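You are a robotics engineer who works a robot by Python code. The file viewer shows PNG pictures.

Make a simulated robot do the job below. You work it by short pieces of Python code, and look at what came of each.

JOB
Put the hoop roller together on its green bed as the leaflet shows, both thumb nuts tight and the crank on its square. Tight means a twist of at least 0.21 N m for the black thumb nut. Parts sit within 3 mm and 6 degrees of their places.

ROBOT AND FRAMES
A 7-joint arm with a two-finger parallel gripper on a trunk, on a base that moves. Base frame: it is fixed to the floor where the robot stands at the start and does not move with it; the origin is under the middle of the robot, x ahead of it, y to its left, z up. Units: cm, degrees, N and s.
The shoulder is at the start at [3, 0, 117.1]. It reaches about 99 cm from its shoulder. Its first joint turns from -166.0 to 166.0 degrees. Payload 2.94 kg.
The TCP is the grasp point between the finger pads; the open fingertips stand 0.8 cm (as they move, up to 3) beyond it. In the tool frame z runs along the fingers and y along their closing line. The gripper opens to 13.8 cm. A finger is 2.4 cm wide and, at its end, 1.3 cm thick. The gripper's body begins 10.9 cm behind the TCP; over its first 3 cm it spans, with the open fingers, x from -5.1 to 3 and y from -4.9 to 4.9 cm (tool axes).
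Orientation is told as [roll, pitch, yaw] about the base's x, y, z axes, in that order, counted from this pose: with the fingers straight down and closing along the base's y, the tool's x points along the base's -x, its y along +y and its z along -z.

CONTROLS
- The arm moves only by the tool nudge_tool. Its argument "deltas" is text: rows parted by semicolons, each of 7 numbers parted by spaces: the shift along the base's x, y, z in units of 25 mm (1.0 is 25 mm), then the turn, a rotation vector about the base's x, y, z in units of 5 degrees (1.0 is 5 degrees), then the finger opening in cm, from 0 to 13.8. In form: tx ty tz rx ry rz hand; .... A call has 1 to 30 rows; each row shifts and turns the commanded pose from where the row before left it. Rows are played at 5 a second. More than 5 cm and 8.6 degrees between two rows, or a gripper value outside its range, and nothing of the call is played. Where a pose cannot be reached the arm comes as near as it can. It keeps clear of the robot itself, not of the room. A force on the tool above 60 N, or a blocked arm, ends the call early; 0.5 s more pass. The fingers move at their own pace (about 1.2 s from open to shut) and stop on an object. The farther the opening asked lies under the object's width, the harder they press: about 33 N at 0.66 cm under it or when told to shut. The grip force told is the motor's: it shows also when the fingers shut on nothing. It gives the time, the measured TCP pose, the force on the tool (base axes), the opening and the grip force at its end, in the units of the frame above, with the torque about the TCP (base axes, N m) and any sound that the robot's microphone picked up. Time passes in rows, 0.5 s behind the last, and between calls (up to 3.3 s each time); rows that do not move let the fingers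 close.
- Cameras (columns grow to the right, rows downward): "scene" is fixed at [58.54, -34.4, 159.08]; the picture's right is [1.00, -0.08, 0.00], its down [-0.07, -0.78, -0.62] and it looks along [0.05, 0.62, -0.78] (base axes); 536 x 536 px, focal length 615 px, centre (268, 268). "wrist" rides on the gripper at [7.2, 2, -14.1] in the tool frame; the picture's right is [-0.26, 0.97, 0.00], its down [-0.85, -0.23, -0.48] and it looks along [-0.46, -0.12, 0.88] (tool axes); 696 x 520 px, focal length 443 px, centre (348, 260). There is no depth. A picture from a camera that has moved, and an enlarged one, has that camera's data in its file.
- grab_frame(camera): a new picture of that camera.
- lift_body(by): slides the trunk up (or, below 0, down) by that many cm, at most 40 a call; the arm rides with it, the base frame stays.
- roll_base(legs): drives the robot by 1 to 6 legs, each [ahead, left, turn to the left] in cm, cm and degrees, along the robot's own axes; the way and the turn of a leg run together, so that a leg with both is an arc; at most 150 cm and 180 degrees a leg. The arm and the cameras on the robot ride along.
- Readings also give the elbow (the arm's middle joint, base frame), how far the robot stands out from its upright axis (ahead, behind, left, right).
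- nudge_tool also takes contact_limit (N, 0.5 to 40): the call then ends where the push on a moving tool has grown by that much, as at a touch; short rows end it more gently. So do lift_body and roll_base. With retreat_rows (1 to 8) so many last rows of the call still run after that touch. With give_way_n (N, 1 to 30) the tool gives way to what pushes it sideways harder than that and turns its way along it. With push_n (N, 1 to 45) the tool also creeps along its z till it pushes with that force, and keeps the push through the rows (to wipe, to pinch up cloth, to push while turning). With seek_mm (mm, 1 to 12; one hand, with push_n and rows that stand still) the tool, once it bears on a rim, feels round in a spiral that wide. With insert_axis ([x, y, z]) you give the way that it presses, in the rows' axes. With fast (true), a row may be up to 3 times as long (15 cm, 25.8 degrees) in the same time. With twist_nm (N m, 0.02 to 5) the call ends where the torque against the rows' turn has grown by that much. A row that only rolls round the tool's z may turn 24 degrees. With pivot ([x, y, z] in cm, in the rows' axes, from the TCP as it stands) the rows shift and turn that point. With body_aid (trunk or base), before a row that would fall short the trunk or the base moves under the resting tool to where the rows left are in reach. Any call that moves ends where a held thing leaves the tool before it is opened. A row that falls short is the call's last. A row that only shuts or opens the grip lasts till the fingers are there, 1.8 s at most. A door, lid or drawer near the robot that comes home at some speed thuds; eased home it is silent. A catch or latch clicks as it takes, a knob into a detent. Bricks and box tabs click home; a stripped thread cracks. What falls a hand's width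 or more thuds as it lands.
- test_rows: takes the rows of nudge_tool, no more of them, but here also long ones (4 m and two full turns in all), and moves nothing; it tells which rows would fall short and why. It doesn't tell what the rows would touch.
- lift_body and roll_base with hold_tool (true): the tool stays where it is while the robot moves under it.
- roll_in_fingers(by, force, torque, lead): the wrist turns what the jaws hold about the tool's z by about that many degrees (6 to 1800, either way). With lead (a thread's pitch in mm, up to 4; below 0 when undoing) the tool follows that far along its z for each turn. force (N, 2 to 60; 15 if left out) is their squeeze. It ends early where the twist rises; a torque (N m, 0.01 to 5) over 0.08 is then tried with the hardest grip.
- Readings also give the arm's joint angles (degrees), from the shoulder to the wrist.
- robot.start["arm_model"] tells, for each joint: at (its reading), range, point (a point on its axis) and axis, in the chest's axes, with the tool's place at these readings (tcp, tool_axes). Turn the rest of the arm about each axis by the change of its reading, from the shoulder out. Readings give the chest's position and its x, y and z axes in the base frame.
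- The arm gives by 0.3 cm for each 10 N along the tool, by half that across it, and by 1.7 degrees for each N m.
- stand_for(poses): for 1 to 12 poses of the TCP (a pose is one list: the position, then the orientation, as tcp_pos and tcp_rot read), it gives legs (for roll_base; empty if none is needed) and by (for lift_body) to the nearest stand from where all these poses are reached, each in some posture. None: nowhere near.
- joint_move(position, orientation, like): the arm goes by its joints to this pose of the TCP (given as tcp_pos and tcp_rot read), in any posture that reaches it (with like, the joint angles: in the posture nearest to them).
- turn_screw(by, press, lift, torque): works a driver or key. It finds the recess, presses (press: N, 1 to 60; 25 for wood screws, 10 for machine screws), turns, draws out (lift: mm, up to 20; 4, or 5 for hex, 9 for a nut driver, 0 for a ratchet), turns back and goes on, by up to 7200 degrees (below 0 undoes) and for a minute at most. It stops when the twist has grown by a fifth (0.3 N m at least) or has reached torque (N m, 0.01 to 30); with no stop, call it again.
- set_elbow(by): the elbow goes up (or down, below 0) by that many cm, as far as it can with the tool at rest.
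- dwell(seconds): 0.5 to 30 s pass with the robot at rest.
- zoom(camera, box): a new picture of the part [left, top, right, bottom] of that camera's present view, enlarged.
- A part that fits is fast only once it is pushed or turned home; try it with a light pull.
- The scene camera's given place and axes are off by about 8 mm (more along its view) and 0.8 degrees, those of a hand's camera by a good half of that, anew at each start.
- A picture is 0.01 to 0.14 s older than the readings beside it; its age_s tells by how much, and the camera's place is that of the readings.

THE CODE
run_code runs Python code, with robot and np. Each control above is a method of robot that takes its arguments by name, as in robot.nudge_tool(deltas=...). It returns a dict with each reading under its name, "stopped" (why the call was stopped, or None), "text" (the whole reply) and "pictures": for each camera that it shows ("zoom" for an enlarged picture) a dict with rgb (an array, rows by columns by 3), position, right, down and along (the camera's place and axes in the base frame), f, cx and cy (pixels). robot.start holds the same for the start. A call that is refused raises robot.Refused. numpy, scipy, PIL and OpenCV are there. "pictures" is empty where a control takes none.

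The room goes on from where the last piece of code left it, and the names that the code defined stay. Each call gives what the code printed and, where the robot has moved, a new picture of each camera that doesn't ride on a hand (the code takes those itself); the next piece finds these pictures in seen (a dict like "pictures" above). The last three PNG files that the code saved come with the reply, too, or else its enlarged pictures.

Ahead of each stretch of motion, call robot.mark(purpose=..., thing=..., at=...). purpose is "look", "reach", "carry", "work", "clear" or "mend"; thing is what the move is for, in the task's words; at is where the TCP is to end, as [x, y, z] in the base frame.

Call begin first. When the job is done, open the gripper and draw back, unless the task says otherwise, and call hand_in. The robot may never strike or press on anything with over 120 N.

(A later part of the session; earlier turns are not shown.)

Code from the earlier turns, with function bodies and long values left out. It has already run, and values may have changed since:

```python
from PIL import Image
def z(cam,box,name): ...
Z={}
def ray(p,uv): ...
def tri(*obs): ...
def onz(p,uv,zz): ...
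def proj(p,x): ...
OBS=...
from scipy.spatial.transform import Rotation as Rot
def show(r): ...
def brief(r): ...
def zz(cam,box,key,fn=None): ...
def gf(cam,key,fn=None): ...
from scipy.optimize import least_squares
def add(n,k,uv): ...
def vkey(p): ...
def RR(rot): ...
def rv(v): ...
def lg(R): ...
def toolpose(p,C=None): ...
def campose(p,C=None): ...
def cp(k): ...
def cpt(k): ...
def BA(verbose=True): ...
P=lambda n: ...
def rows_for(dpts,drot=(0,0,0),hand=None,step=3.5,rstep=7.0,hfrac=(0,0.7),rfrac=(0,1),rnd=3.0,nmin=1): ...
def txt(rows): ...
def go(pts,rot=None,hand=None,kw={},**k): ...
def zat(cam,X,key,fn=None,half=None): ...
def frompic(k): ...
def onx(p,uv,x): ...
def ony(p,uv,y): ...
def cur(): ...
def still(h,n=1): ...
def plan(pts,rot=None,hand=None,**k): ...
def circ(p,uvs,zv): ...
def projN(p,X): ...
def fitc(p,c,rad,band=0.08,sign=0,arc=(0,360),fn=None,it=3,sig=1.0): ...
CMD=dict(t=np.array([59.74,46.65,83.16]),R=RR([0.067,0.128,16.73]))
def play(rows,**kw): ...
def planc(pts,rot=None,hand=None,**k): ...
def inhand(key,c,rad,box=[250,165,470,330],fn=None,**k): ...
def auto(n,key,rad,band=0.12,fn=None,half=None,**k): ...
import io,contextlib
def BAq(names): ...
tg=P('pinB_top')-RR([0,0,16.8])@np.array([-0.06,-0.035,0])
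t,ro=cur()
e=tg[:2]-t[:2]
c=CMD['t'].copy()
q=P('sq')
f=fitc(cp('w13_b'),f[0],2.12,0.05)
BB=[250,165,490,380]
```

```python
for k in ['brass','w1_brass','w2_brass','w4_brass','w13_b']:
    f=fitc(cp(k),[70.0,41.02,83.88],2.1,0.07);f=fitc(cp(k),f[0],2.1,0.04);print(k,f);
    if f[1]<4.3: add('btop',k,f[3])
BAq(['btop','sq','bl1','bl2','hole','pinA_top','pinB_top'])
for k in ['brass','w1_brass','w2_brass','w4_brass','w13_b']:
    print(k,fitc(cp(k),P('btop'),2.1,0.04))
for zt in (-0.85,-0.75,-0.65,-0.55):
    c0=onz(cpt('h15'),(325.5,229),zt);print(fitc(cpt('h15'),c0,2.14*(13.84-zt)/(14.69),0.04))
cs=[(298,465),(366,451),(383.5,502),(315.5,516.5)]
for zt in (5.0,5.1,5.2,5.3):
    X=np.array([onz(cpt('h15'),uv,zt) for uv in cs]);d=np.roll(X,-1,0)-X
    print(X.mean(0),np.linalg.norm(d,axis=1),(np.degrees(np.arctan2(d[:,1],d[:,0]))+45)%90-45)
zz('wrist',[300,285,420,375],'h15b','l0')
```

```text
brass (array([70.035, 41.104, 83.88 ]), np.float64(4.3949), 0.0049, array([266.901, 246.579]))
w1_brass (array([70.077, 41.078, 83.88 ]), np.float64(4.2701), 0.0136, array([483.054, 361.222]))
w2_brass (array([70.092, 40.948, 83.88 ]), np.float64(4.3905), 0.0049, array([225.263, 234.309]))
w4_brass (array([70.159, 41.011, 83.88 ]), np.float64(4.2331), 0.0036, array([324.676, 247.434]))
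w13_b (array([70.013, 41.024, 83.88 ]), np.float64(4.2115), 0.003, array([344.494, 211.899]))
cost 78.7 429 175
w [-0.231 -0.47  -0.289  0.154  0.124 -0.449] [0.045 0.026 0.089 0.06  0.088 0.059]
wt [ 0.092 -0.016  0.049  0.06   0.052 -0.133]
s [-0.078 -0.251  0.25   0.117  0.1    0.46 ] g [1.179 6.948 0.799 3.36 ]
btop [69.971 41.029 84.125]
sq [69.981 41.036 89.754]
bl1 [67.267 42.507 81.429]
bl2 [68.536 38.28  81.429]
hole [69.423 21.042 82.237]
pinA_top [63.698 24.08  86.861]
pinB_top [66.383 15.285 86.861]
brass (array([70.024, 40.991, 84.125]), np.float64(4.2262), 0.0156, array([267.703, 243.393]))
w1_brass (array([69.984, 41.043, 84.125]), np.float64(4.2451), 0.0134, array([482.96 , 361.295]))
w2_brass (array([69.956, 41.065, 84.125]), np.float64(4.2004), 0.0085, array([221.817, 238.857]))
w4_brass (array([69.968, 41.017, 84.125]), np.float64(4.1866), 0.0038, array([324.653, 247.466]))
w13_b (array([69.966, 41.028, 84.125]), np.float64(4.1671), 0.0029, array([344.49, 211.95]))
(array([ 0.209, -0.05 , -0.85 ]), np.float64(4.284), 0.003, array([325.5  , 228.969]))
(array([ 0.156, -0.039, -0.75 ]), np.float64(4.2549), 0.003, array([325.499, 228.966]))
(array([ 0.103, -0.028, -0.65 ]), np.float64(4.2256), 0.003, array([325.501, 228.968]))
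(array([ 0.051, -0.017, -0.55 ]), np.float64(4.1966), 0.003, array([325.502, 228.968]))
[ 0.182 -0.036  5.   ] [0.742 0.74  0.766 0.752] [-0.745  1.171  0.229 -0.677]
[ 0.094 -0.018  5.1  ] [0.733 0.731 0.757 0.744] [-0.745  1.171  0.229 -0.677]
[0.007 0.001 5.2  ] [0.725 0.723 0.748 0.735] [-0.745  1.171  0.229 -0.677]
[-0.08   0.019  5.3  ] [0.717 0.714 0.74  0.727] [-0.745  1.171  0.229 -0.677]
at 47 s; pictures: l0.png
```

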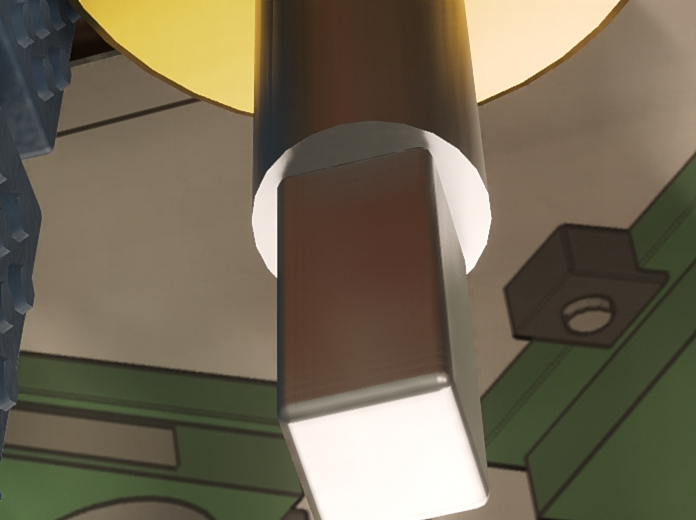

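```python
tg=P('hole')-RR([0,0,16.8])@np.array([0.02,-0.02,0])
r=play(planc([[70.02,40.99,89.0],[tg[0],tg[1]-0.06,89.0],[tg[0],tg[1]-0.06,87.5]],step=1.6,rnd=1.5))
f1=inhand('h16',[0.05,0,-0.55],2.1,box=BB)
t,ro=cur();e=tg[:2]-t[:2];print('off',e)
auto('pinA_top','w16_A',0.3,band=0.1);auto('pinB_top','w16_B',0.3,band=0.1)
gf('wrist','w16','l0');zat('scene',P('hole')+[0,0,2],'s16','l1')
```

```text
time: 51.3 | tcp_pos: [69.32, 20.81, 87.5] | tcp_rot: [-0.1, 0.1, 16.9] | force: [-0.3, -0.5, -3.9] | torque: [0.02, 0.0, 0.0] | gripper_width: 4.41 | grasp_force: 32.9 | joint angles: [-5.2, 37.7, 5.0, 113.1, -6.3, 29.5, -2.3] | joints allow a turn about the tool's z of: [230.0, -220.0]
  at [69.354 20.901 87.415] [-0.057  0.052 16.886] err [-0.044 -0.095 -0.085] [-0.07   0.033  0.086]
h16 (array([ 0.052, -0.017, -0.55 ]), np.float64(4.2023), 0.0026, array([325.489, 229.068]))
off [0.044 0.155]
pinA_top (array([63.683, 23.968, 86.861]), np.float64(0.5994), 0.0019, array([324.783, 258.004])) [-0.015 -0.112  0.   ]
pinB_top (array([66.392, 15.142, 86.861]), np.float64(0.6011), 0.0024, array([325.277, 260.158])) [ 0.009 -0.143  0.   ]
at 51 s; pictures: scene, l0.png, l1.png
```

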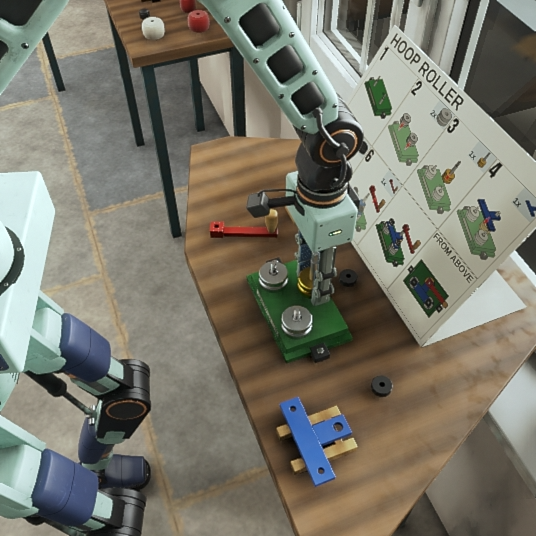

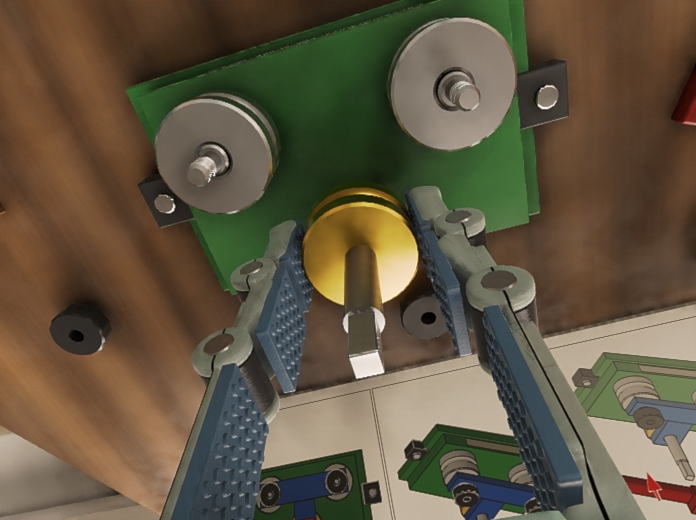

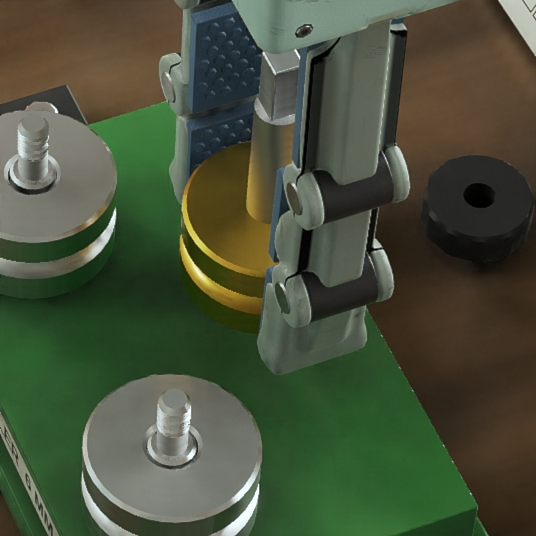

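```python
def locate(obs):
    """tool pose from landmarks [(name,key)] seen from the present pose"""
    t0,ro=cur();R0=rv(0.5*lg(RR(ro)@CMD['R'].T))@CMD['R'] if False else RR(ro)
    def res(x):
        t=t0+x[:3];R=rv(x[3:])@R0;r=[x[:3]/0.08,x[3:]/0.06]
        for n,k in obs:
            uv=dict(OBS[n])[k];r.append((proj(cpt(k),R.T@(P(n)-t))-uv)/1.2)
        return np.concatenate(r)
    s=least_squares(res,np.zeros(6));t=t0+s.x[:3];R=rv(s.x[3:])@R0
    print('located',t,Rot.from_matrix(R).as_euler('xyz',degrees=True),'vs cmd',t-CMD['t'],'res',np.round(s.fun[6:],1))
    return t,R
t,R=locate([('pinA_top','w16_A'),('pinB_top','w16_B')])
c=CMD['t'][:2]+(tg[:2]-t[:2])*0.85
r=play(planc([[c[0],c[1],87.2],[c[0],c[1],85.4]],step=0.35,rnd=0.2),contact_limit=8)
f1=inhand('h17',[0.05,0,-0.55],2.1,box=BB)
auto('pinA_top','w17_A',0.3,band=0.1);auto('pinB_top','w17_B',0.3,band=0.1)
t,R=locate([('pinA_top','w17_A'),('pinB_top','w17_B')])
gf('wrist','w17','l0');zat('scene',P('hole')+[0,0,2],'s17','l1')
```

```text
located [69.338 20.929 87.447] [-0.051  0.053 16.853] vs cmd [-0.061 -0.067 -0.053] res [ 0.2  0.3 -0.1 -0.3]
time: 53.4 | tcp_pos: [69.39, 21.22, 85.55] | tcp_rot: [-0.3, 0.1, 16.9] | force: [-1.4, -2.6, -3.4] | torque: [-0.1, 0.02, -0.02] | gripper_width: 4.41 | grasp_force: 32.5 | joint angles: [-6.0, 40.5, 4.4, 112.5, -6.7, 27.4, -1.7] | joints allow a turn about the tool's z of: [230.0, -220.0]
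  at [69.381 21.148 85.496] [-0.233  0.107 16.882] err [-0.069  0.045  0.096] [-0.255  0.035  0.082]
h17 (array([ 0.051, -0.018, -0.55 ]), np.float64(4.2017), 0.0031, array([325.417, 229.015]))
pinA_top (array([63.665, 24.207, 86.861]), np.float64(0.6003), 0.0018, array([375.703, 252.366])) [-0.033  0.128  0.   ]
pinB_top (array([66.384, 15.383, 86.861]), np.float64(0.6035), 0.0021, array([368.304, 259.1  ])) [0.001 0.098 0.   ]
located [69.422 21.097 85.501] [-0.218  0.108 16.817] vs cmd [-0.029 -0.007  0.101] res [ 0.1  0.6 -0.2 -0.6]
at 53 s; pictures: scene, l0.png, l1.png
```

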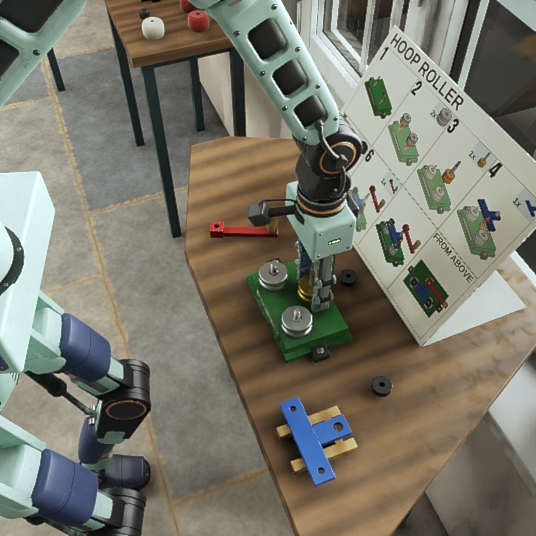

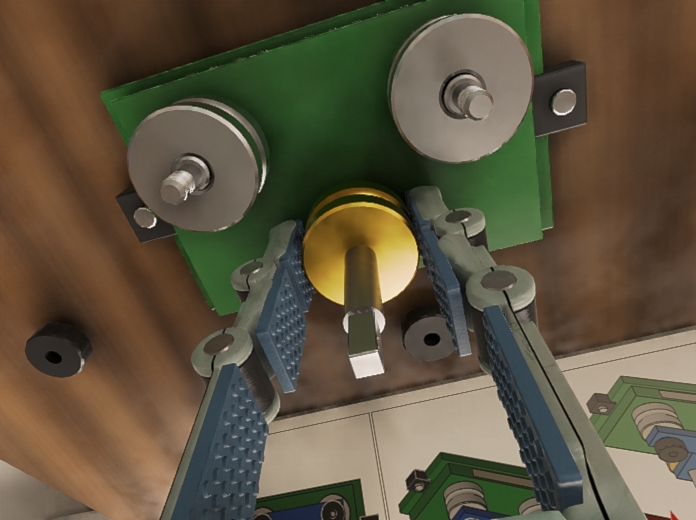

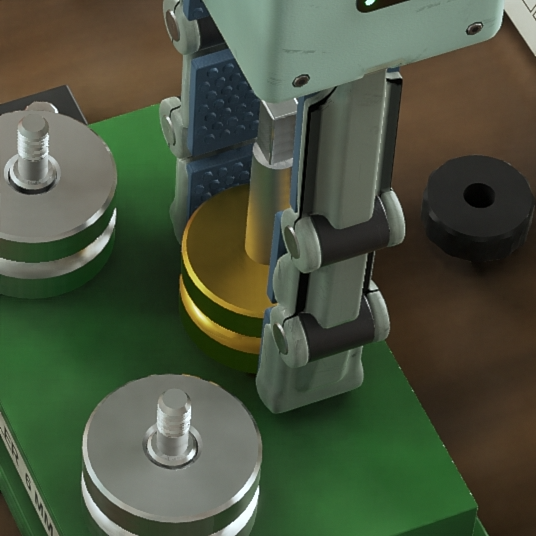

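```python
mid=(P('pl_A')+P('pl_B'))/2;d=P('pl_A')-P('pl_B');PY=np.degrees(np.arctan2(d[1],d[0]))-90;RP=RR([0,0,PY]);print(PY)
for uv in [(39,114),(96,96),(256,40),(315,21),(454,450),(507,434),(264,502)]: print('rail',RP.T@(onz(cp('w11_plate'),uv,81.23)-mid))
for uv in [(316,497),(424,468),(471,65),(526,209),(25,363),(212,307)]: print('plate',RP.T@(onz(cp('w11_plate'),uv,82.03)-mid))
for zb in (81.13,81.23,81.33): print(zb,RP.T@(onz(cp('plate'),(270,520),zb)-mid),RP.T@(P('pl_c1')-mid))
c=CMD['t']+[-0.02,-0.04,-0.2]
r=play(planc([c],step=0.12),contact_limit=8)
robot.mark(purpose='clear',thing='brass roller',at=[69.4,21.0,91])
r=play(np.vstack([still(6.4),planc([[c[0],c[1],91.0]],hand=6.4,step=2.5,hfrac=(0,0.01))]))
auto('pinA_top','w18_A',0.3,band=0.1);auto('pinB_top','w18_B',0.3,band=0.1)
zat('wrist',P('hole')+[0,0,5.5],'w18_b','l1',half=110);gf('wrist','w18','l0')
```

```text
16.986747725602456
rail [-2.987 -3.119 -0.787]
rail [-2.966 -1.793 -0.787]
rail [-2.995  1.883 -0.787]
rail [-2.979  3.185 -0.787]
rail [ 5.961  1.86  -0.787]
rail [ 5.934  3.231 -0.787]
rail [ 5.936 -3.148 -0.787]
plate [ 5.955 -1.364  0.013]
plate [5.978 1.391 0.013]
plate [-1.388  6.083  0.013]
plate [1.369 6.008 0.013]
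plate [ 1.377 -5.943  0.013]
plate [ 1.402 -1.319  0.013]
81.13 [-1.336 -5.949 -0.887] [-1.354 -5.925 -0.   ]
81.23 [-1.355 -5.979 -0.787] [-1.354 -5.925 -0.   ]
81.33 [-1.375 -6.008 -0.687] [-1.354 -5.925 -0.   ]
time: 54.0 | tcp_pos: [69.51, 21.07, 85.39] | tcp_rot: [-0.2, 0.1, 16.9] | force: [-1.4, -2.9, 2.9] | torque: [0.01, 0.06, 0.01] | gripper_width: 4.41 | grasp_force: 33.4 | joint angles: [-5.9, 40.6, 4.5, 112.5, -6.7, 27.2, -1.8] | joints allow a turn about the tool's z of: [230.0, -220.0]
  at [69.492 21.074 85.397] [-0.138  0.051 16.849] err [0.062 0.01  0.197] [-0.147  0.009  0.049]
time: 56.3 | tcp_pos: [69.41, 21.04, 91.18] | tcp_rot: [-0.2, 0.0, 16.9] | force: [-0.5, 1.2, 0.1] | torque: [0.02, 0.04, 0.03] | gripper_width: 6.38 | grasp_force: 0.1 | joint angles: [-4.8, 32.9, 5.7, 113.2, -5.6, 34.1, -2.7] | joints allow a turn about the tool's z of: [230.0, -220.0]
  at [69.408 21.065 91.215] [-0.187 -0.011 16.827] err [-0.022  0.002  0.215] [-0.175 -0.065  0.027]
pinA_top (array([63.714, 24.028, 86.861]), np.float64(0.6952), 0.0118, array([342.414, 263.43 ])) [ 0.016 -0.052  0.   ]
pinB_top (array([66.467, 15.239, 86.861]), np.float64(0.5959), 0.0022, array([342.818, 273.589])) [ 0.083 -0.046  0.   ]
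at 56 s; pictures: scene, l1.png, l0.png
```

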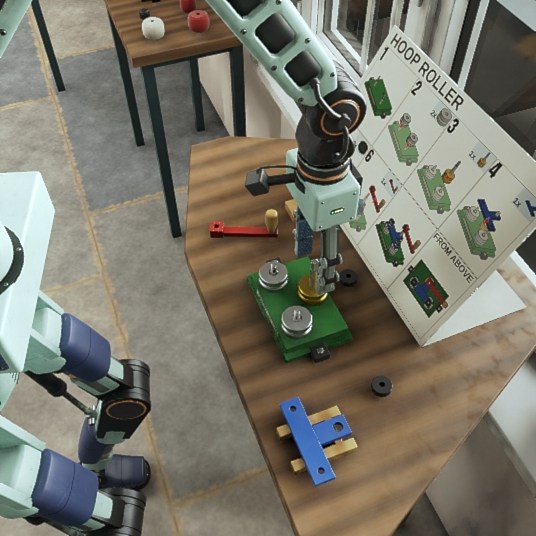

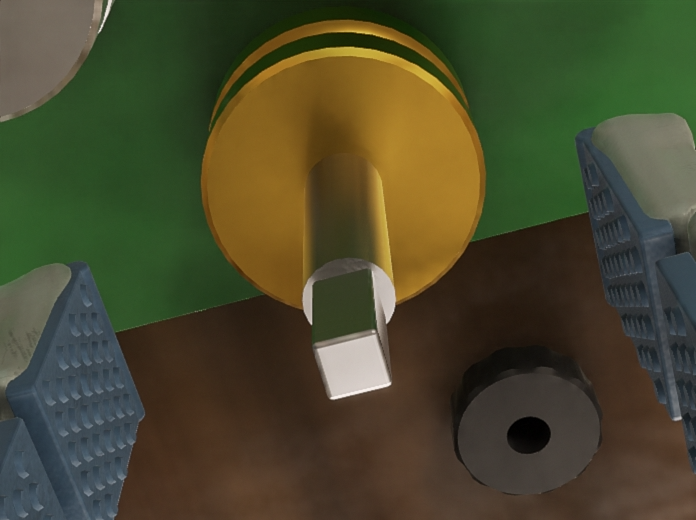

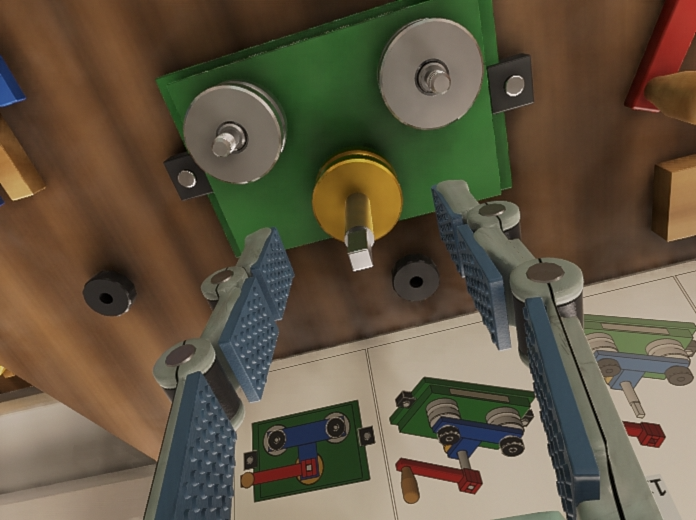

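```python
def drop(n,k): OBS[n]=[o for o in OBS[n] if o[0]!=k]
drop('pinA_top','w18_A')
add('sq2','w18_b',(353.7,366.5))
f=fitc(cp('w18_b'),P('nut1'),0.43,0.15);f=fitc(cp('w18_b'),f[0],0.43,0.04);print(f);add('nut1','w18_b',f[3])
auto('nut2','w18_n2',0.43,band=0.15)
f=fitc(cp('w18_b'),[69.42,21.04,84.72],2.1,0.07);f=fitc(cp('w18_b'),f[0],2.1,0.04);print(f);add('btop2','w18_b',f[3])
g=mid+RP@[2.3,0,0];print(g)
robot.mark(purpose='reach',thing='blue plate',at=[g[0],g[1],83.7])
c=CMD['t'].copy()
rows=planc([[c[0],c[1],96.0],[g[0],g[1],94.5],[g[0],g[1],87.3]],rot=[0,0,PY-90],hand=9.6,step=3.0,rnd=2.5,rstep=8,rfrac=(0.1,0.92),hfrac=(0.2,0.7))
print(len(rows),robot.test_rows(deltas=txt(rows))['text'])
r=play(rows)
gf('wrist','w19','l0');zat('scene',P('hole')+[0,0,4],'s19_b','l1');zat('scene',g,'s19_p','l2',half=65)
```

```text
(array([75.904, 24.958, 81.444]), np.float64(0.8558), 0.0025, array([528.785, 435.474]))
nut2 (array([77.605,  5.372, 81.443]), np.float64(0.8633), 0.002, array([348.66 , 265.824])) [ 0.083 -0.035  0.   ]
(array([69.584, 21.029, 84.72 ]), np.float64(4.2157), 0.0037, array([343.526, 190.312]))
[68.118 -1.327 82.017]
19 every row is in reach
time: 60.6 | tcp_pos: [68.04, -1.4, 87.34] | tcp_rot: [-0.2, -0.1, -72.9] | force: [-0.1, 0.7, -0.3] | torque: [0.0, -0.03, -0.03] | gripper_width: 9.49 | grasp_force: 0.0 | joint angles: [7.8, 39.3, -14.0, 111.5, 17.0, 31.3, 39.3] | joints allow a turn about the tool's z of: [170.0, -280.0]
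  at [68.012 -1.256 87.369] [ -0.201  -0.093 -72.864] err [-0.106  0.07   0.069] [-0.148  0.164  0.149]
at 61 s; pictures: scene, l0.png, l1.png, l2.png
```

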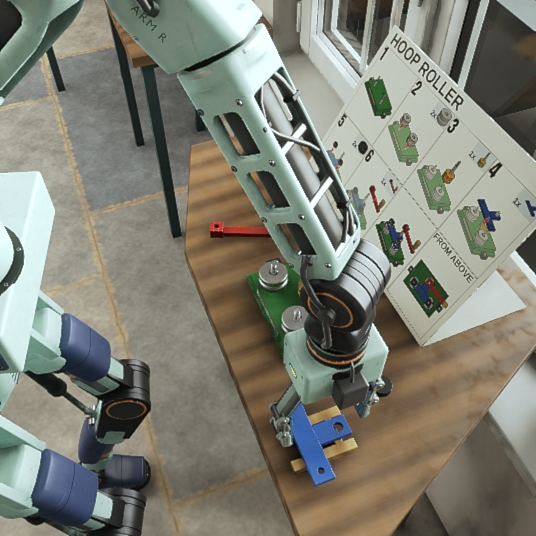

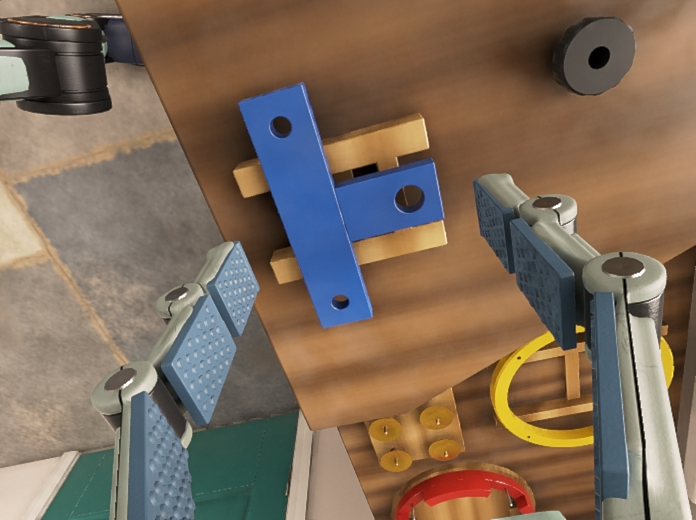

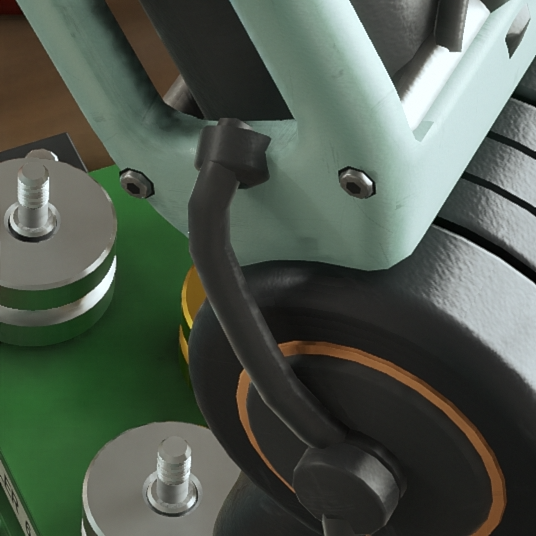

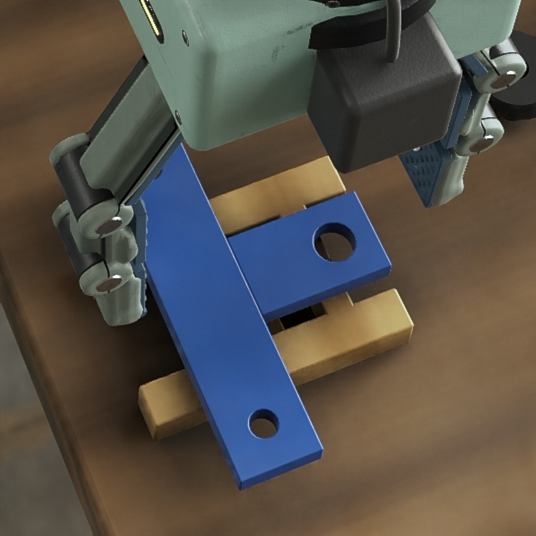

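```python
auto('pl_A','w19_pA',0.45,band=0.2);auto('pl_B','w19_pB',0.45,band=0.2);auto('pl_C','w19_pC',0.67,band=0.2);auto('nut2','w19_n2',0.43,band=0.2)
BAq(['pinA_top','pinB_top','hole','nut1','nut2','pl_A','pl_B','pl_C'])
t,R=locate([('pl_A','w19_pA'),('pl_B','w19_pB'),('pl_C','w19_pC')])
mid=(P('pl_A')+P('pl_B'))/2;d=P('pl_A')-P('pl_B');PY=np.degrees(np.arctan2(d[1],d[0]))-90;RP=RR([0,0,PY]);g=mid+RP@[2.3,0,0];print(g,PY)
e=g[:2]-t[:2];print(e);assert np.linalg.norm(e)<0.3
c=CMD['t'][:2]+0.7*e
r=play(np.vstack([planc([[c[0],c[1],86],[c[0],c[1],83.7]],hand=8.8,step=1.3),still(6.4)]))
gf('wrist','w20','l0');zat('scene',g,'s20_p','l2',half=65);zz('wrist',[195,100,495,390],'h20','l1')
```

```text
pl_A (array([64.618,  2.227, 82.017]), np.float64(0.9034), 0.0031, array([353.008, 284.263])) [ 0.041 -0.168  0.   ]
pl_B (array([67.31 , -6.562, 82.017]), np.float64(0.9092), 0.003, array([350.565, 275.751])) [ 0.049 -0.169  0.   ]
pl_C (array([70.362, -0.826, 82.017]), np.float64(1.3488), 0.003, array([351.09 , 282.337])) [ 0.05  -0.178  0.   ]
nut2 (array([77.578,  5.234, 81.443]), np.float64(0.8698), 0.001, array([349.35 , 286.365])) [ 0.056 -0.173  0.   ]
cost 97.4 499 199
w [-0.248 -0.467 -0.271  0.145  0.11  -0.455] [0.037 0.022 0.079 0.053 0.075 0.054]
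wt [ 0.082 -0.009  0.04   0.078  0.045 -0.142]
s [-0.047 -0.28   0.266  0.127  0.111  0.477] g [1.181 6.959 0.799 3.362]
pinA_top [63.694 24.068 86.884]
pinB_top [66.387 15.272 86.884]
hole [69.422 21.029 82.262]
nut1 [75.847 25.    81.473]
nut2 [77.526  5.392 81.472]
pl_A [64.577  2.38  82.05 ]
pl_B [67.269 -6.411 82.049]
pl_C [70.318 -0.667 82.049]
located [68.004 -1.257 87.35 ] [ -0.213  -0.095 -72.867] vs cmd [-0.115  0.07   0.05 ] res [ 0.3  0.  -0.2  0.2 -0.2 -0.3]
[68.122 -1.342 82.049] 17.023221265656005
[ 0.118 -0.086]
time: 62.6 | tcp_pos: [68.23, -1.34, 83.7] | tcp_rot: [-0.2, -0.1, -72.9] | force: [0.2, -0.7, -0.2] | torque: [-0.05, 0.05, -0.01] | gripper_width: 7.34 | grasp_force: 29.8 | joint angles: [9.3, 44.3, -12.2, 110.4, 18.4, 27.4, 38.1] | joints allow a turn about the tool's z of: [170.0, -280.0]
  at [68.208 -1.345 83.733] [ -0.229  -0.077 -72.862] err [0.006 0.041 0.033] [-0.14   0.196  0.151]
at 63 s; pictures: scene, l0.png, l2.png, l1.png
```

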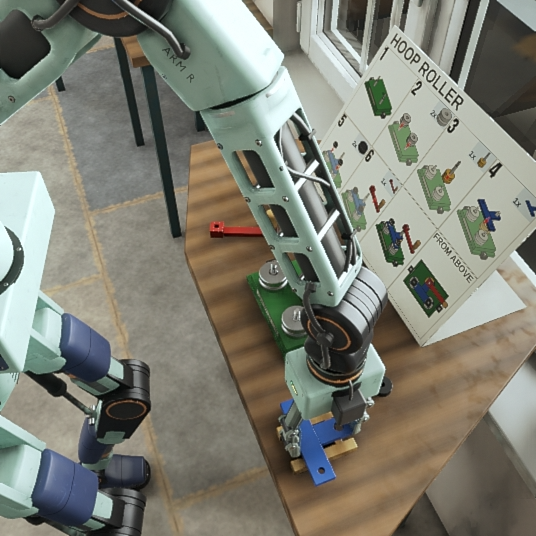

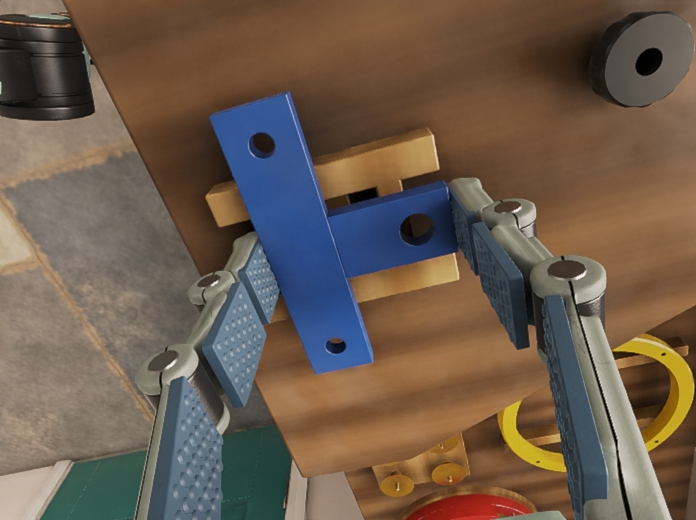

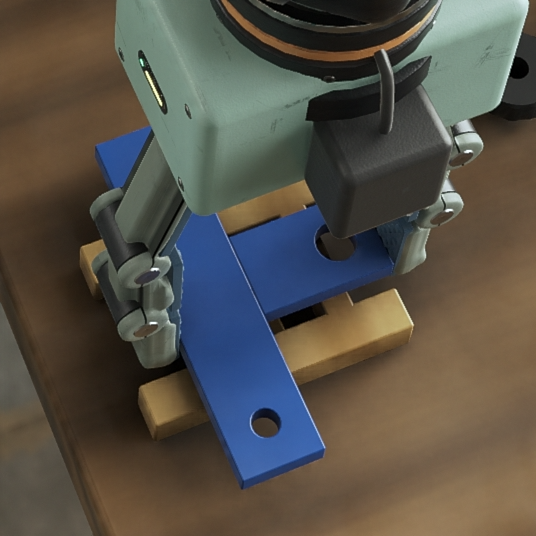

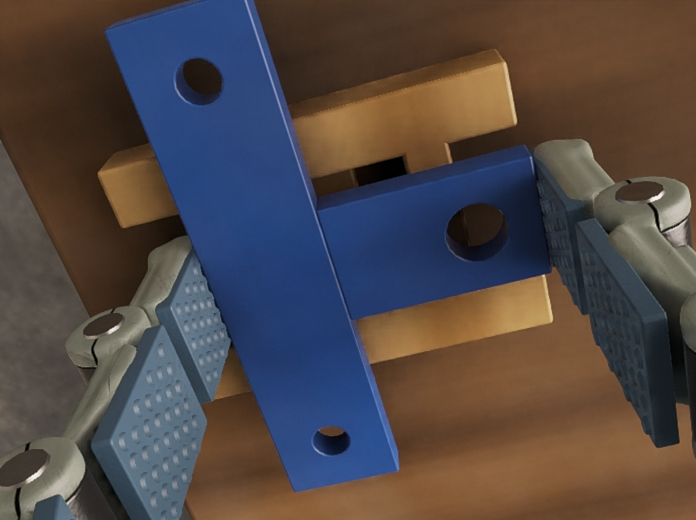

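```python
def zat_t(Xt,key,fn=None,half=58):
    gf('wrist','_t');uv=proj(cpt('_t'),Xt);hh=half*520/696
    u=np.clip(uv[0],half,696-half);v=np.clip(uv[1],hh,520-hh)
    return zz('wrist',[u-half,v-hh,u+half,v+hh],key,fn)
def plate_in_hand(tag):
    out={}
    for n,c,rad in [('A',[-4.6,-2.3,-1.68],0.452),('B',[4.6,-2.3,-1.68],0.452),('C',[0,2.3,-1.68],0.673)]:
        k=tag+n;zat_t(c,k);f=fitc(cpt(k),c,rad,0.1);f=fitc(cpt(k),f[0],rad,0.035);print(n,f);out[n]=f[0]
    print('AB',np.linalg.norm(out['A']-out['B']),np.degrees(np.arctan2(*(out['B']-out['A'])[1::-1])))
    return out
H0=plate_in_hand('h20')
robot.mark(purpose='carry',thing='blue plate',at=[67.23,20.35,87.4])
bm=(P('pinA_top')+P('pinB_top'))/2;d=P('pinA_top')-P('pinB_top');BY=np.degrees(np.arctan2(d[1],d[0]))-90;RB=RR([0,0,BY]);print(BY,RB.T@(P('hole')-bm))
w=bm+RB@[2.3,-3.5,0]
c=CMD['t'].copy()
r=play(planc([[c[0],c[1],94.5],[w[0],w[1],94.5]],rot=[0.15,0.08,BY-90.1],step=1.7,rnd=4))
H1=plate_in_hand('h21')
gf('wrist','w21','l0');zat('wrist',[69.42,21.03,90.0],'w21_sq','l1');zat('scene',[69.42,21.03,90.0],'s21','l2')
```

```text
A (array([-4.657, -2.325, -1.68 ]), np.float64(0.908), 0.0043, array([341.134, 250.311]))
B (array([ 4.557, -2.326, -1.68 ]), np.float64(0.9091), 0.0035, array([340.109, 255.954]))
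C (array([-0.03 ,  2.281, -1.68 ]), np.float64(1.3502), 0.0027, array([343.334, 256.162]))
AB 9.213890206644797 -0.005874414127172138
17.01922205628499 [ 4.588  0.017 -4.622]
time: 67.7 | tcp_pos: [68.17, 17.03, 94.6] | tcp_rot: [0.0, 0.3, -73.0] | force: [0.3, -0.9, -3.0] | torque: [0.03, -0.01, 0.0] | gripper_width: 7.34 | grasp_force: 29.5 | joint angles: [-17.8, 27.8, -16.2, 115.9, 12.8, 37.9, 65.9] | joints allow a turn about the tool's z of: [150.0, -300.0]
  at [68.195 17.106 94.571] [ -0.005   0.26  -72.961] err [-0.069  0.109  0.071] [0.127 0.201 0.121]
A (array([-4.657, -2.33 , -1.68 ]), np.float64(0.9135), 0.0035, array([340.294, 250.491]))
B (array([ 4.555, -2.332, -1.68 ]), np.float64(0.9091), 0.0035, array([339.27 , 256.002]))
C (array([-0.035,  2.275, -1.68 ]), np.float64(1.351), 0.0039, array([342.249, 255.771]))
AB 9.212966283236964 -0.01226324680140009
at 68 s; pictures: scene, l0.png, l1.png, l2.png
```

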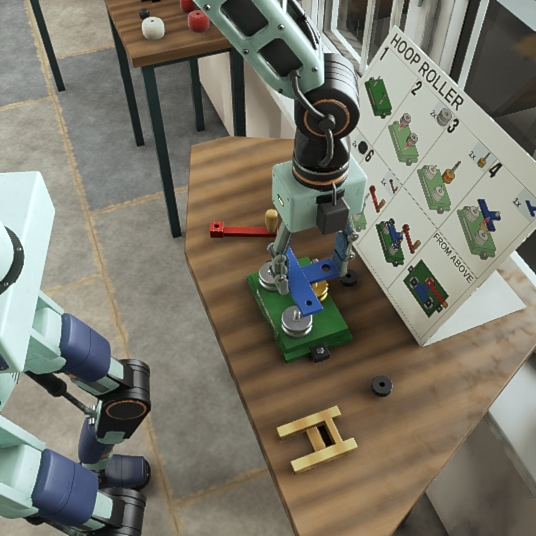

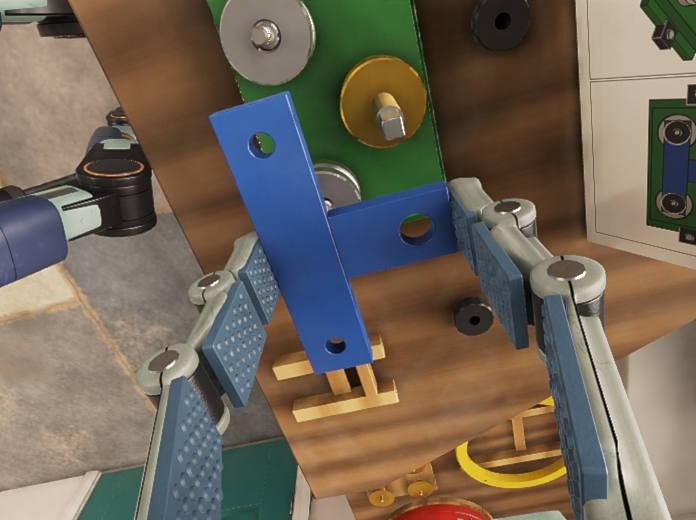

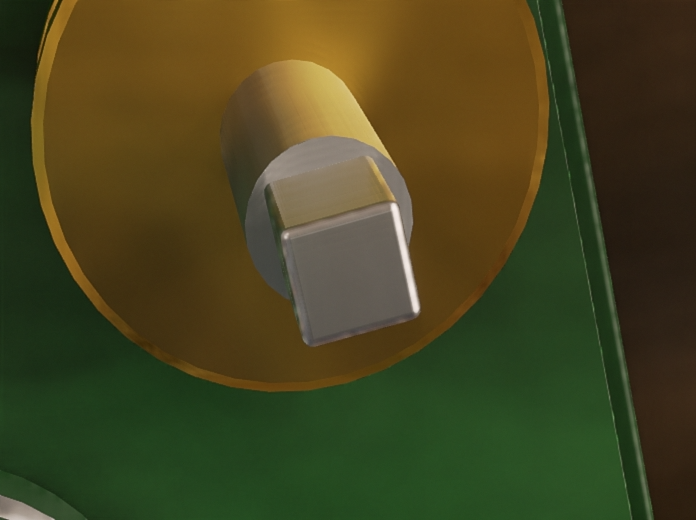

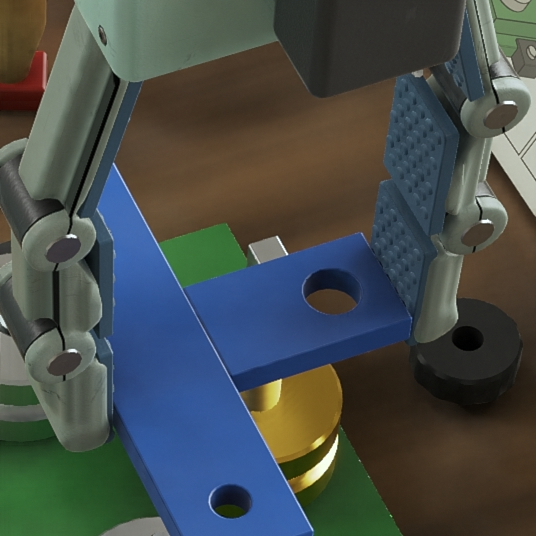

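```python
cs=[(281,230),(397,201),(423,317),(306,348)]
add('sq2','w21_sq',np.mean(cs,0))
auto('pinA_top','w21_A',0.3,band=0.1);auto('nut1','w21_n1',0.43,band=0.15);auto('nut2','w21_n2',0.43,band=0.15)
zat('wrist',[69.42,21.03,84.7],'w21_b',half=75);f=fitc(cp('w21_b'),[69.44,20.95,84.72],2.1,0.07);f=fitc(cp('w21_b'),f[0],2.1,0.04);print(f);add('btop2','w21_b',f[3])
BAq(['pinA_top','pinB_top','hole','nut1','nut2','sq2','btop2'])
X=np.array([onz(cp('w21_sq'),uv,P('sq2')[2]) for uv in cs]);d=np.roll(X,-1,0)-X
print(np.linalg.norm(d,axis=1),np.degrees(np.arctan2(d[:,1],d[:,0]))%90)
t,R=locate([('pinA_top','w21_A'),('nut1','w21_n1'),('nut2','w21_n2'),('sq2','w21_sq')])
print(proj(cp('s21'),P('sq2')))
for zs in (88.6,88.7,88.8): print(fitc(cp('w21_sq'),onz(cp('w21_sq'),(329,221),zs),0.6,0.04,arc=(10,200)))
```

```text
pinA_top (array([63.622, 24.069, 86.884]), np.float64(0.5992), 0.002, array([340.521, 219.175])) [-0.072  0.001  0.   ]
nut1 (array([75.822, 25.   , 81.473]), np.float64(0.869), 0.002, array([347.862, 127.433])) [-0.025  0.     0.   ]
nut2 (array([77.446,  5.371, 81.472]), np.float64(0.864), 0.002, array([339.908, 261.604])) [-0.079 -0.021  0.   ]
(array([69.412, 21.032, 84.72 ]), np.float64(4.2259), 0.0017, array([345.429, 260.71 ]))
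cost 101.1 525 211
w [-0.257 -0.46  -0.268  0.14   0.083 -0.453] [0.031 0.021 0.074 0.05  0.064 0.053]
wt [ 0.071 -0.009  0.035  0.076  0.04  -0.138]
s [-0.061 -0.279  0.263  0.135  0.102  0.475] g [1.182 6.964 0.799 3.361]
pinA_top [63.691 24.077 86.895]
pinB_top [66.383 15.282 86.895]
hole [69.421 21.038 82.274]
nut1 [75.852 25.01  81.486]
nut2 [77.523  5.4   81.485]
sq2 [69.448 21.095 90.616]
btop2 [69.452 21.076 84.911]
[0.768 0.772 0.793 0.787] [15.303 17.646 16.408 15.81 ]
located [68.227 17.051 94.554] [ -0.015   0.223 -72.932] vs cmd [-0.037  0.054  0.054] res [ 0.1  0.1 -0.5  0.   0.5  0.3  0.  -0.2]
[268.673 249.782]
(array([69.471, 21.039, 88.6  ]), np.float64(1.2155), 0.0019, array([329.049, 223.7  ]))
(array([69.462, 21.058, 88.7  ]), np.float64(1.2094), 0.0019, array([329.048, 223.695]))
(array([69.452, 21.076, 88.8  ]), np.float64(1.2032), 0.0018, array([329.047, 223.694]))
at 68 s; pictures: 271_zoom.png, 273_zoom.png, 275_zoom.png
```

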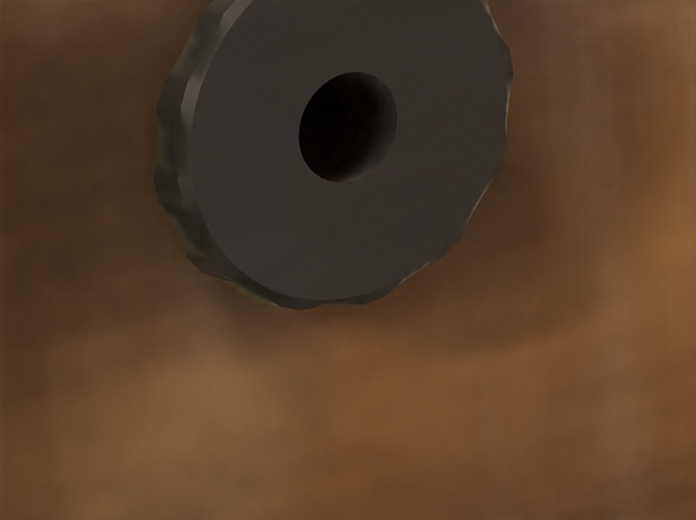

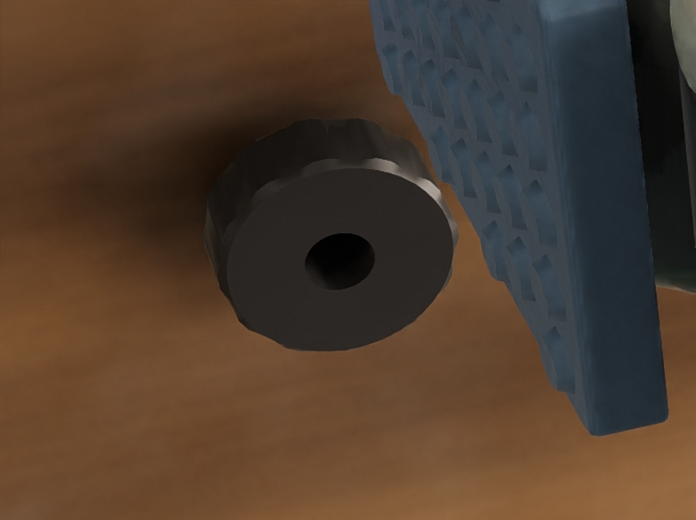

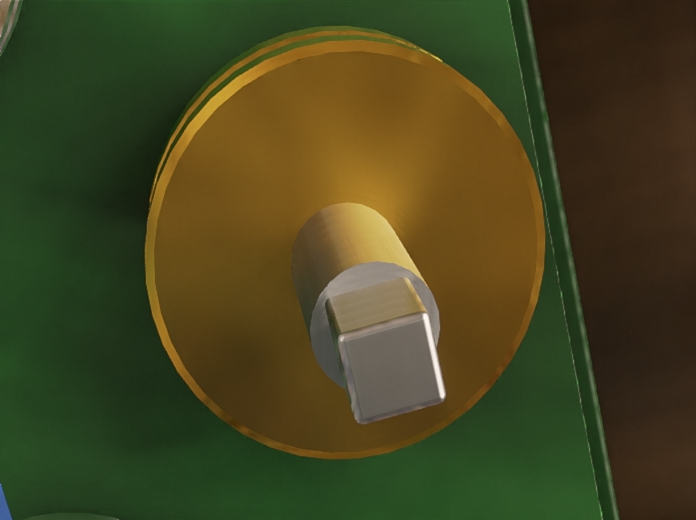

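```python
bm=(P('pinA_top')+P('pinB_top'))/2;d=P('pinA_top')-P('pinB_top');BY=np.degrees(np.arctan2(d[1],d[0]))-90
Rt=RR([0,0,BY-90]);tg=bm-Rt@((H1['A']+H1['B'])/2)+[0,0.03,0];print(tg,BY)
err=t-CMD['t']
dr=lg(Rt@R.T);Rc=rv(dr*0.8)@CMD['R'];rot=Rot.from_matrix(Rc).as_euler('xyz',degrees=True)
c=tg[:2]-0.7*err[:2]
r=play(planc([[c[0],c[1],94.3],[c[0],c[1],93.35]],rot=rot,step=1.2,rnd=1))
auto('nut1','w22_n1',0.43,band=0.15);auto('nut2','w22_n2',0.43,band=0.15)
t,R=locate([('nut1','w22_n1'),('nut2','w22_n2')])
e=tg[:2]-t[:2];print('off',e)
if np.linalg.norm(e)<0.15:
    c=CMD['t'][:2]+0.6*e
    r=play(planc([[c[0],c[1],93.1],[c[0],c[1],89.65]],step=0.45,rnd=0.15),contact_limit=5)
gf('wrist','w23','l0');zat_t(H1['A'],'h23A','l1');zat('scene',[66.5,17,87.0],'s23','l2')
```

```text
[67.281 20.343 88.575] 17.018222044936664
time: 69.3 | tcp_pos: [67.37, 20.31, 93.4] | tcp_rot: [-0.1, -0.1, -72.9] | force: [1.0, -0.1, -1.6] | torque: [-0.02, -0.05, 0.03] | gripper_width: 7.34 | grasp_force: 30.2 | joint angles: [-22.2, 28.7, -15.8, 117.2, 12.8, 35.7, 70.6] | joints allow a turn about the tool's z of: [140.0, -310.0]
  at [67.352 20.329 93.421] [ -0.128  -0.095 -72.904] err [0.046 0.024 0.071] [-0.081  0.279  0.217]
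nut1 (array([75.896, 24.968, 81.486]), np.float64(0.8686), 0.002, array([351.397, 265.462])) [ 0.044 -0.042  0.   ]
nut2 (array([77.643,  5.219, 81.485]), np.float64(0.8676), 0.003, array([352.519, 272.899])) [ 0.12 -0.18  0.  ]
located [67.367 20.341 93.266] [ -0.126  -0.033 -72.987] vs cmd [ 0.061  0.036 -0.084] res [ 0.8  0.4 -1.1 -0.8]
off [-0.087  0.002]
time: 72.1 | tcp_pos: [67.37, 20.31, 89.72] | tcp_rot: [-0.1, -0.1, -72.9] | force: [0.3, 0.5, -2.4] | torque: [0.03, -0.03, 0.01] | gripper_width: 7.34 | grasp_force: 30.0 | joint angles: [-20.6, 33.4, -13.9, 117.6, 14.8, 30.7, 68.8] | joints allow a turn about the tool's z of: [140.0, -310.0]
  at [67.319 20.279 89.722] [ -0.105  -0.035 -72.938] err [ 0.064 -0.027  0.072] [-0.018  0.274  0.183]
at 72 s; pictures: scene, l0.png, l1.png, l2.png
```

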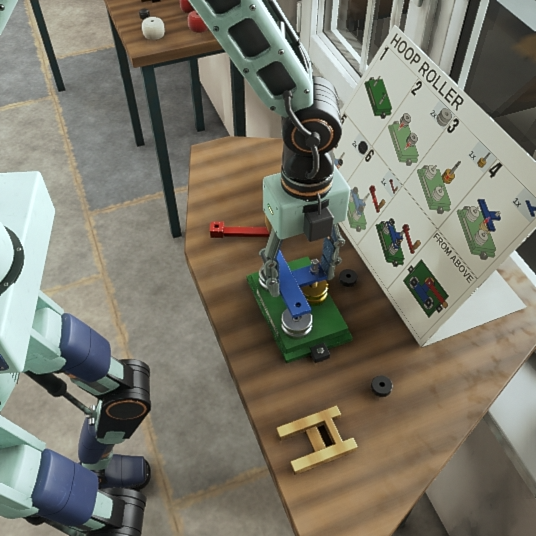

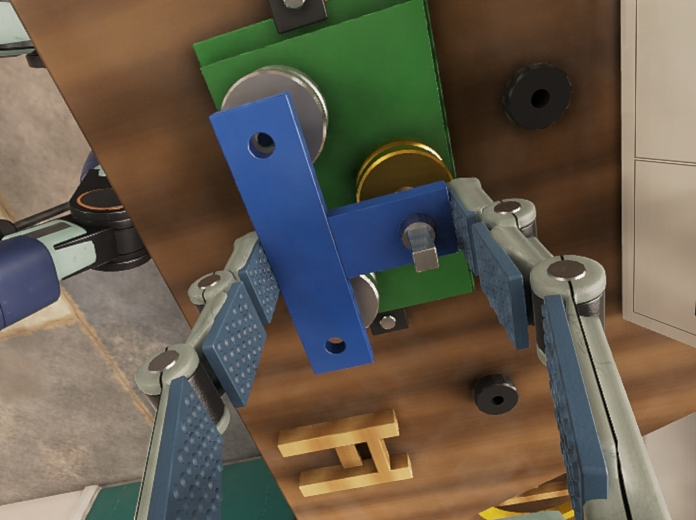

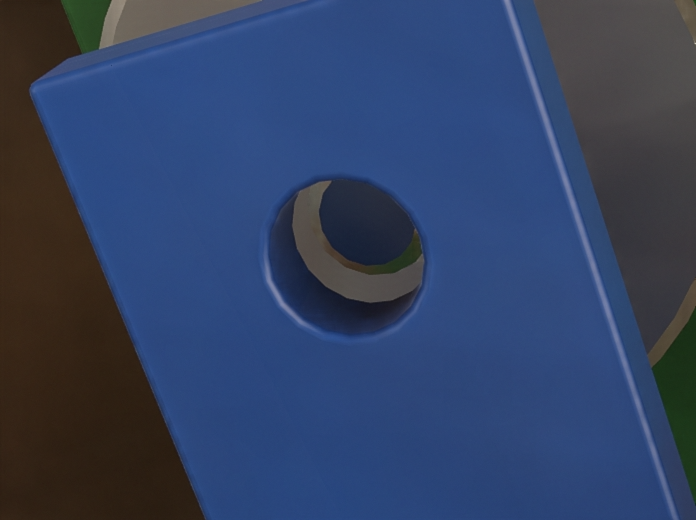

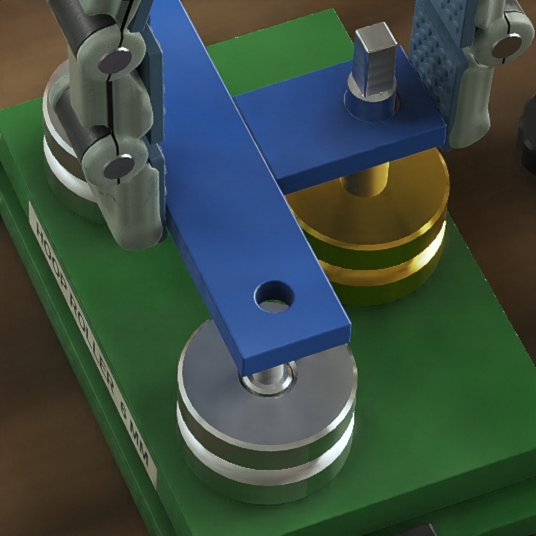

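```python
a=onz(cpt('h23A'),(371,214),-2.8);print(a,a-H1['A'])
e=Rt@(a-H1['A']);print(e)
assert np.linalg.norm(e[:2])<0.12
c=CMD['t'][:2]+0.6*e[:2]
r=play(planc([[c[0],c[1],89.4],[c[0],c[1],87.5]],step=0.35,rnd=0.1),contact_limit=6)
gf('wrist','w24','l0');zat_t(H1['A'],'h24A','l1');zat('scene',[66.5,18,86.0],'s24','l2')
```

```text
[-4.673 -2.36  -2.8  ] [-0.016 -0.029 -1.12 ]
[-0.033  0.007 -1.12 ]
time: 74.6 | tcp_pos: [67.23, 20.43, 87.68] | tcp_rot: [0.1, -0.2, -72.9] | force: [-0.8, -0.8, -1.3] | torque: [0.04, -0.06, -0.01] | gripper_width: 7.34 | grasp_force: 29.8 | joint angles: [-19.7, 35.8, -12.8, 117.8, 15.9, 27.9, 67.9] | joints allow a turn about the tool's z of: [140.0, -310.0] | stopped in row 9: the force on the tool changed by as much as was asked; the commanded pose now lies on the row's line, as far along as the tool got
  at [67.178 20.46  87.738] [  0.112  -0.119 -72.866] (cmd reset)
at 75 s; pictures: scene, l0.png, l1.png, l2.png
```

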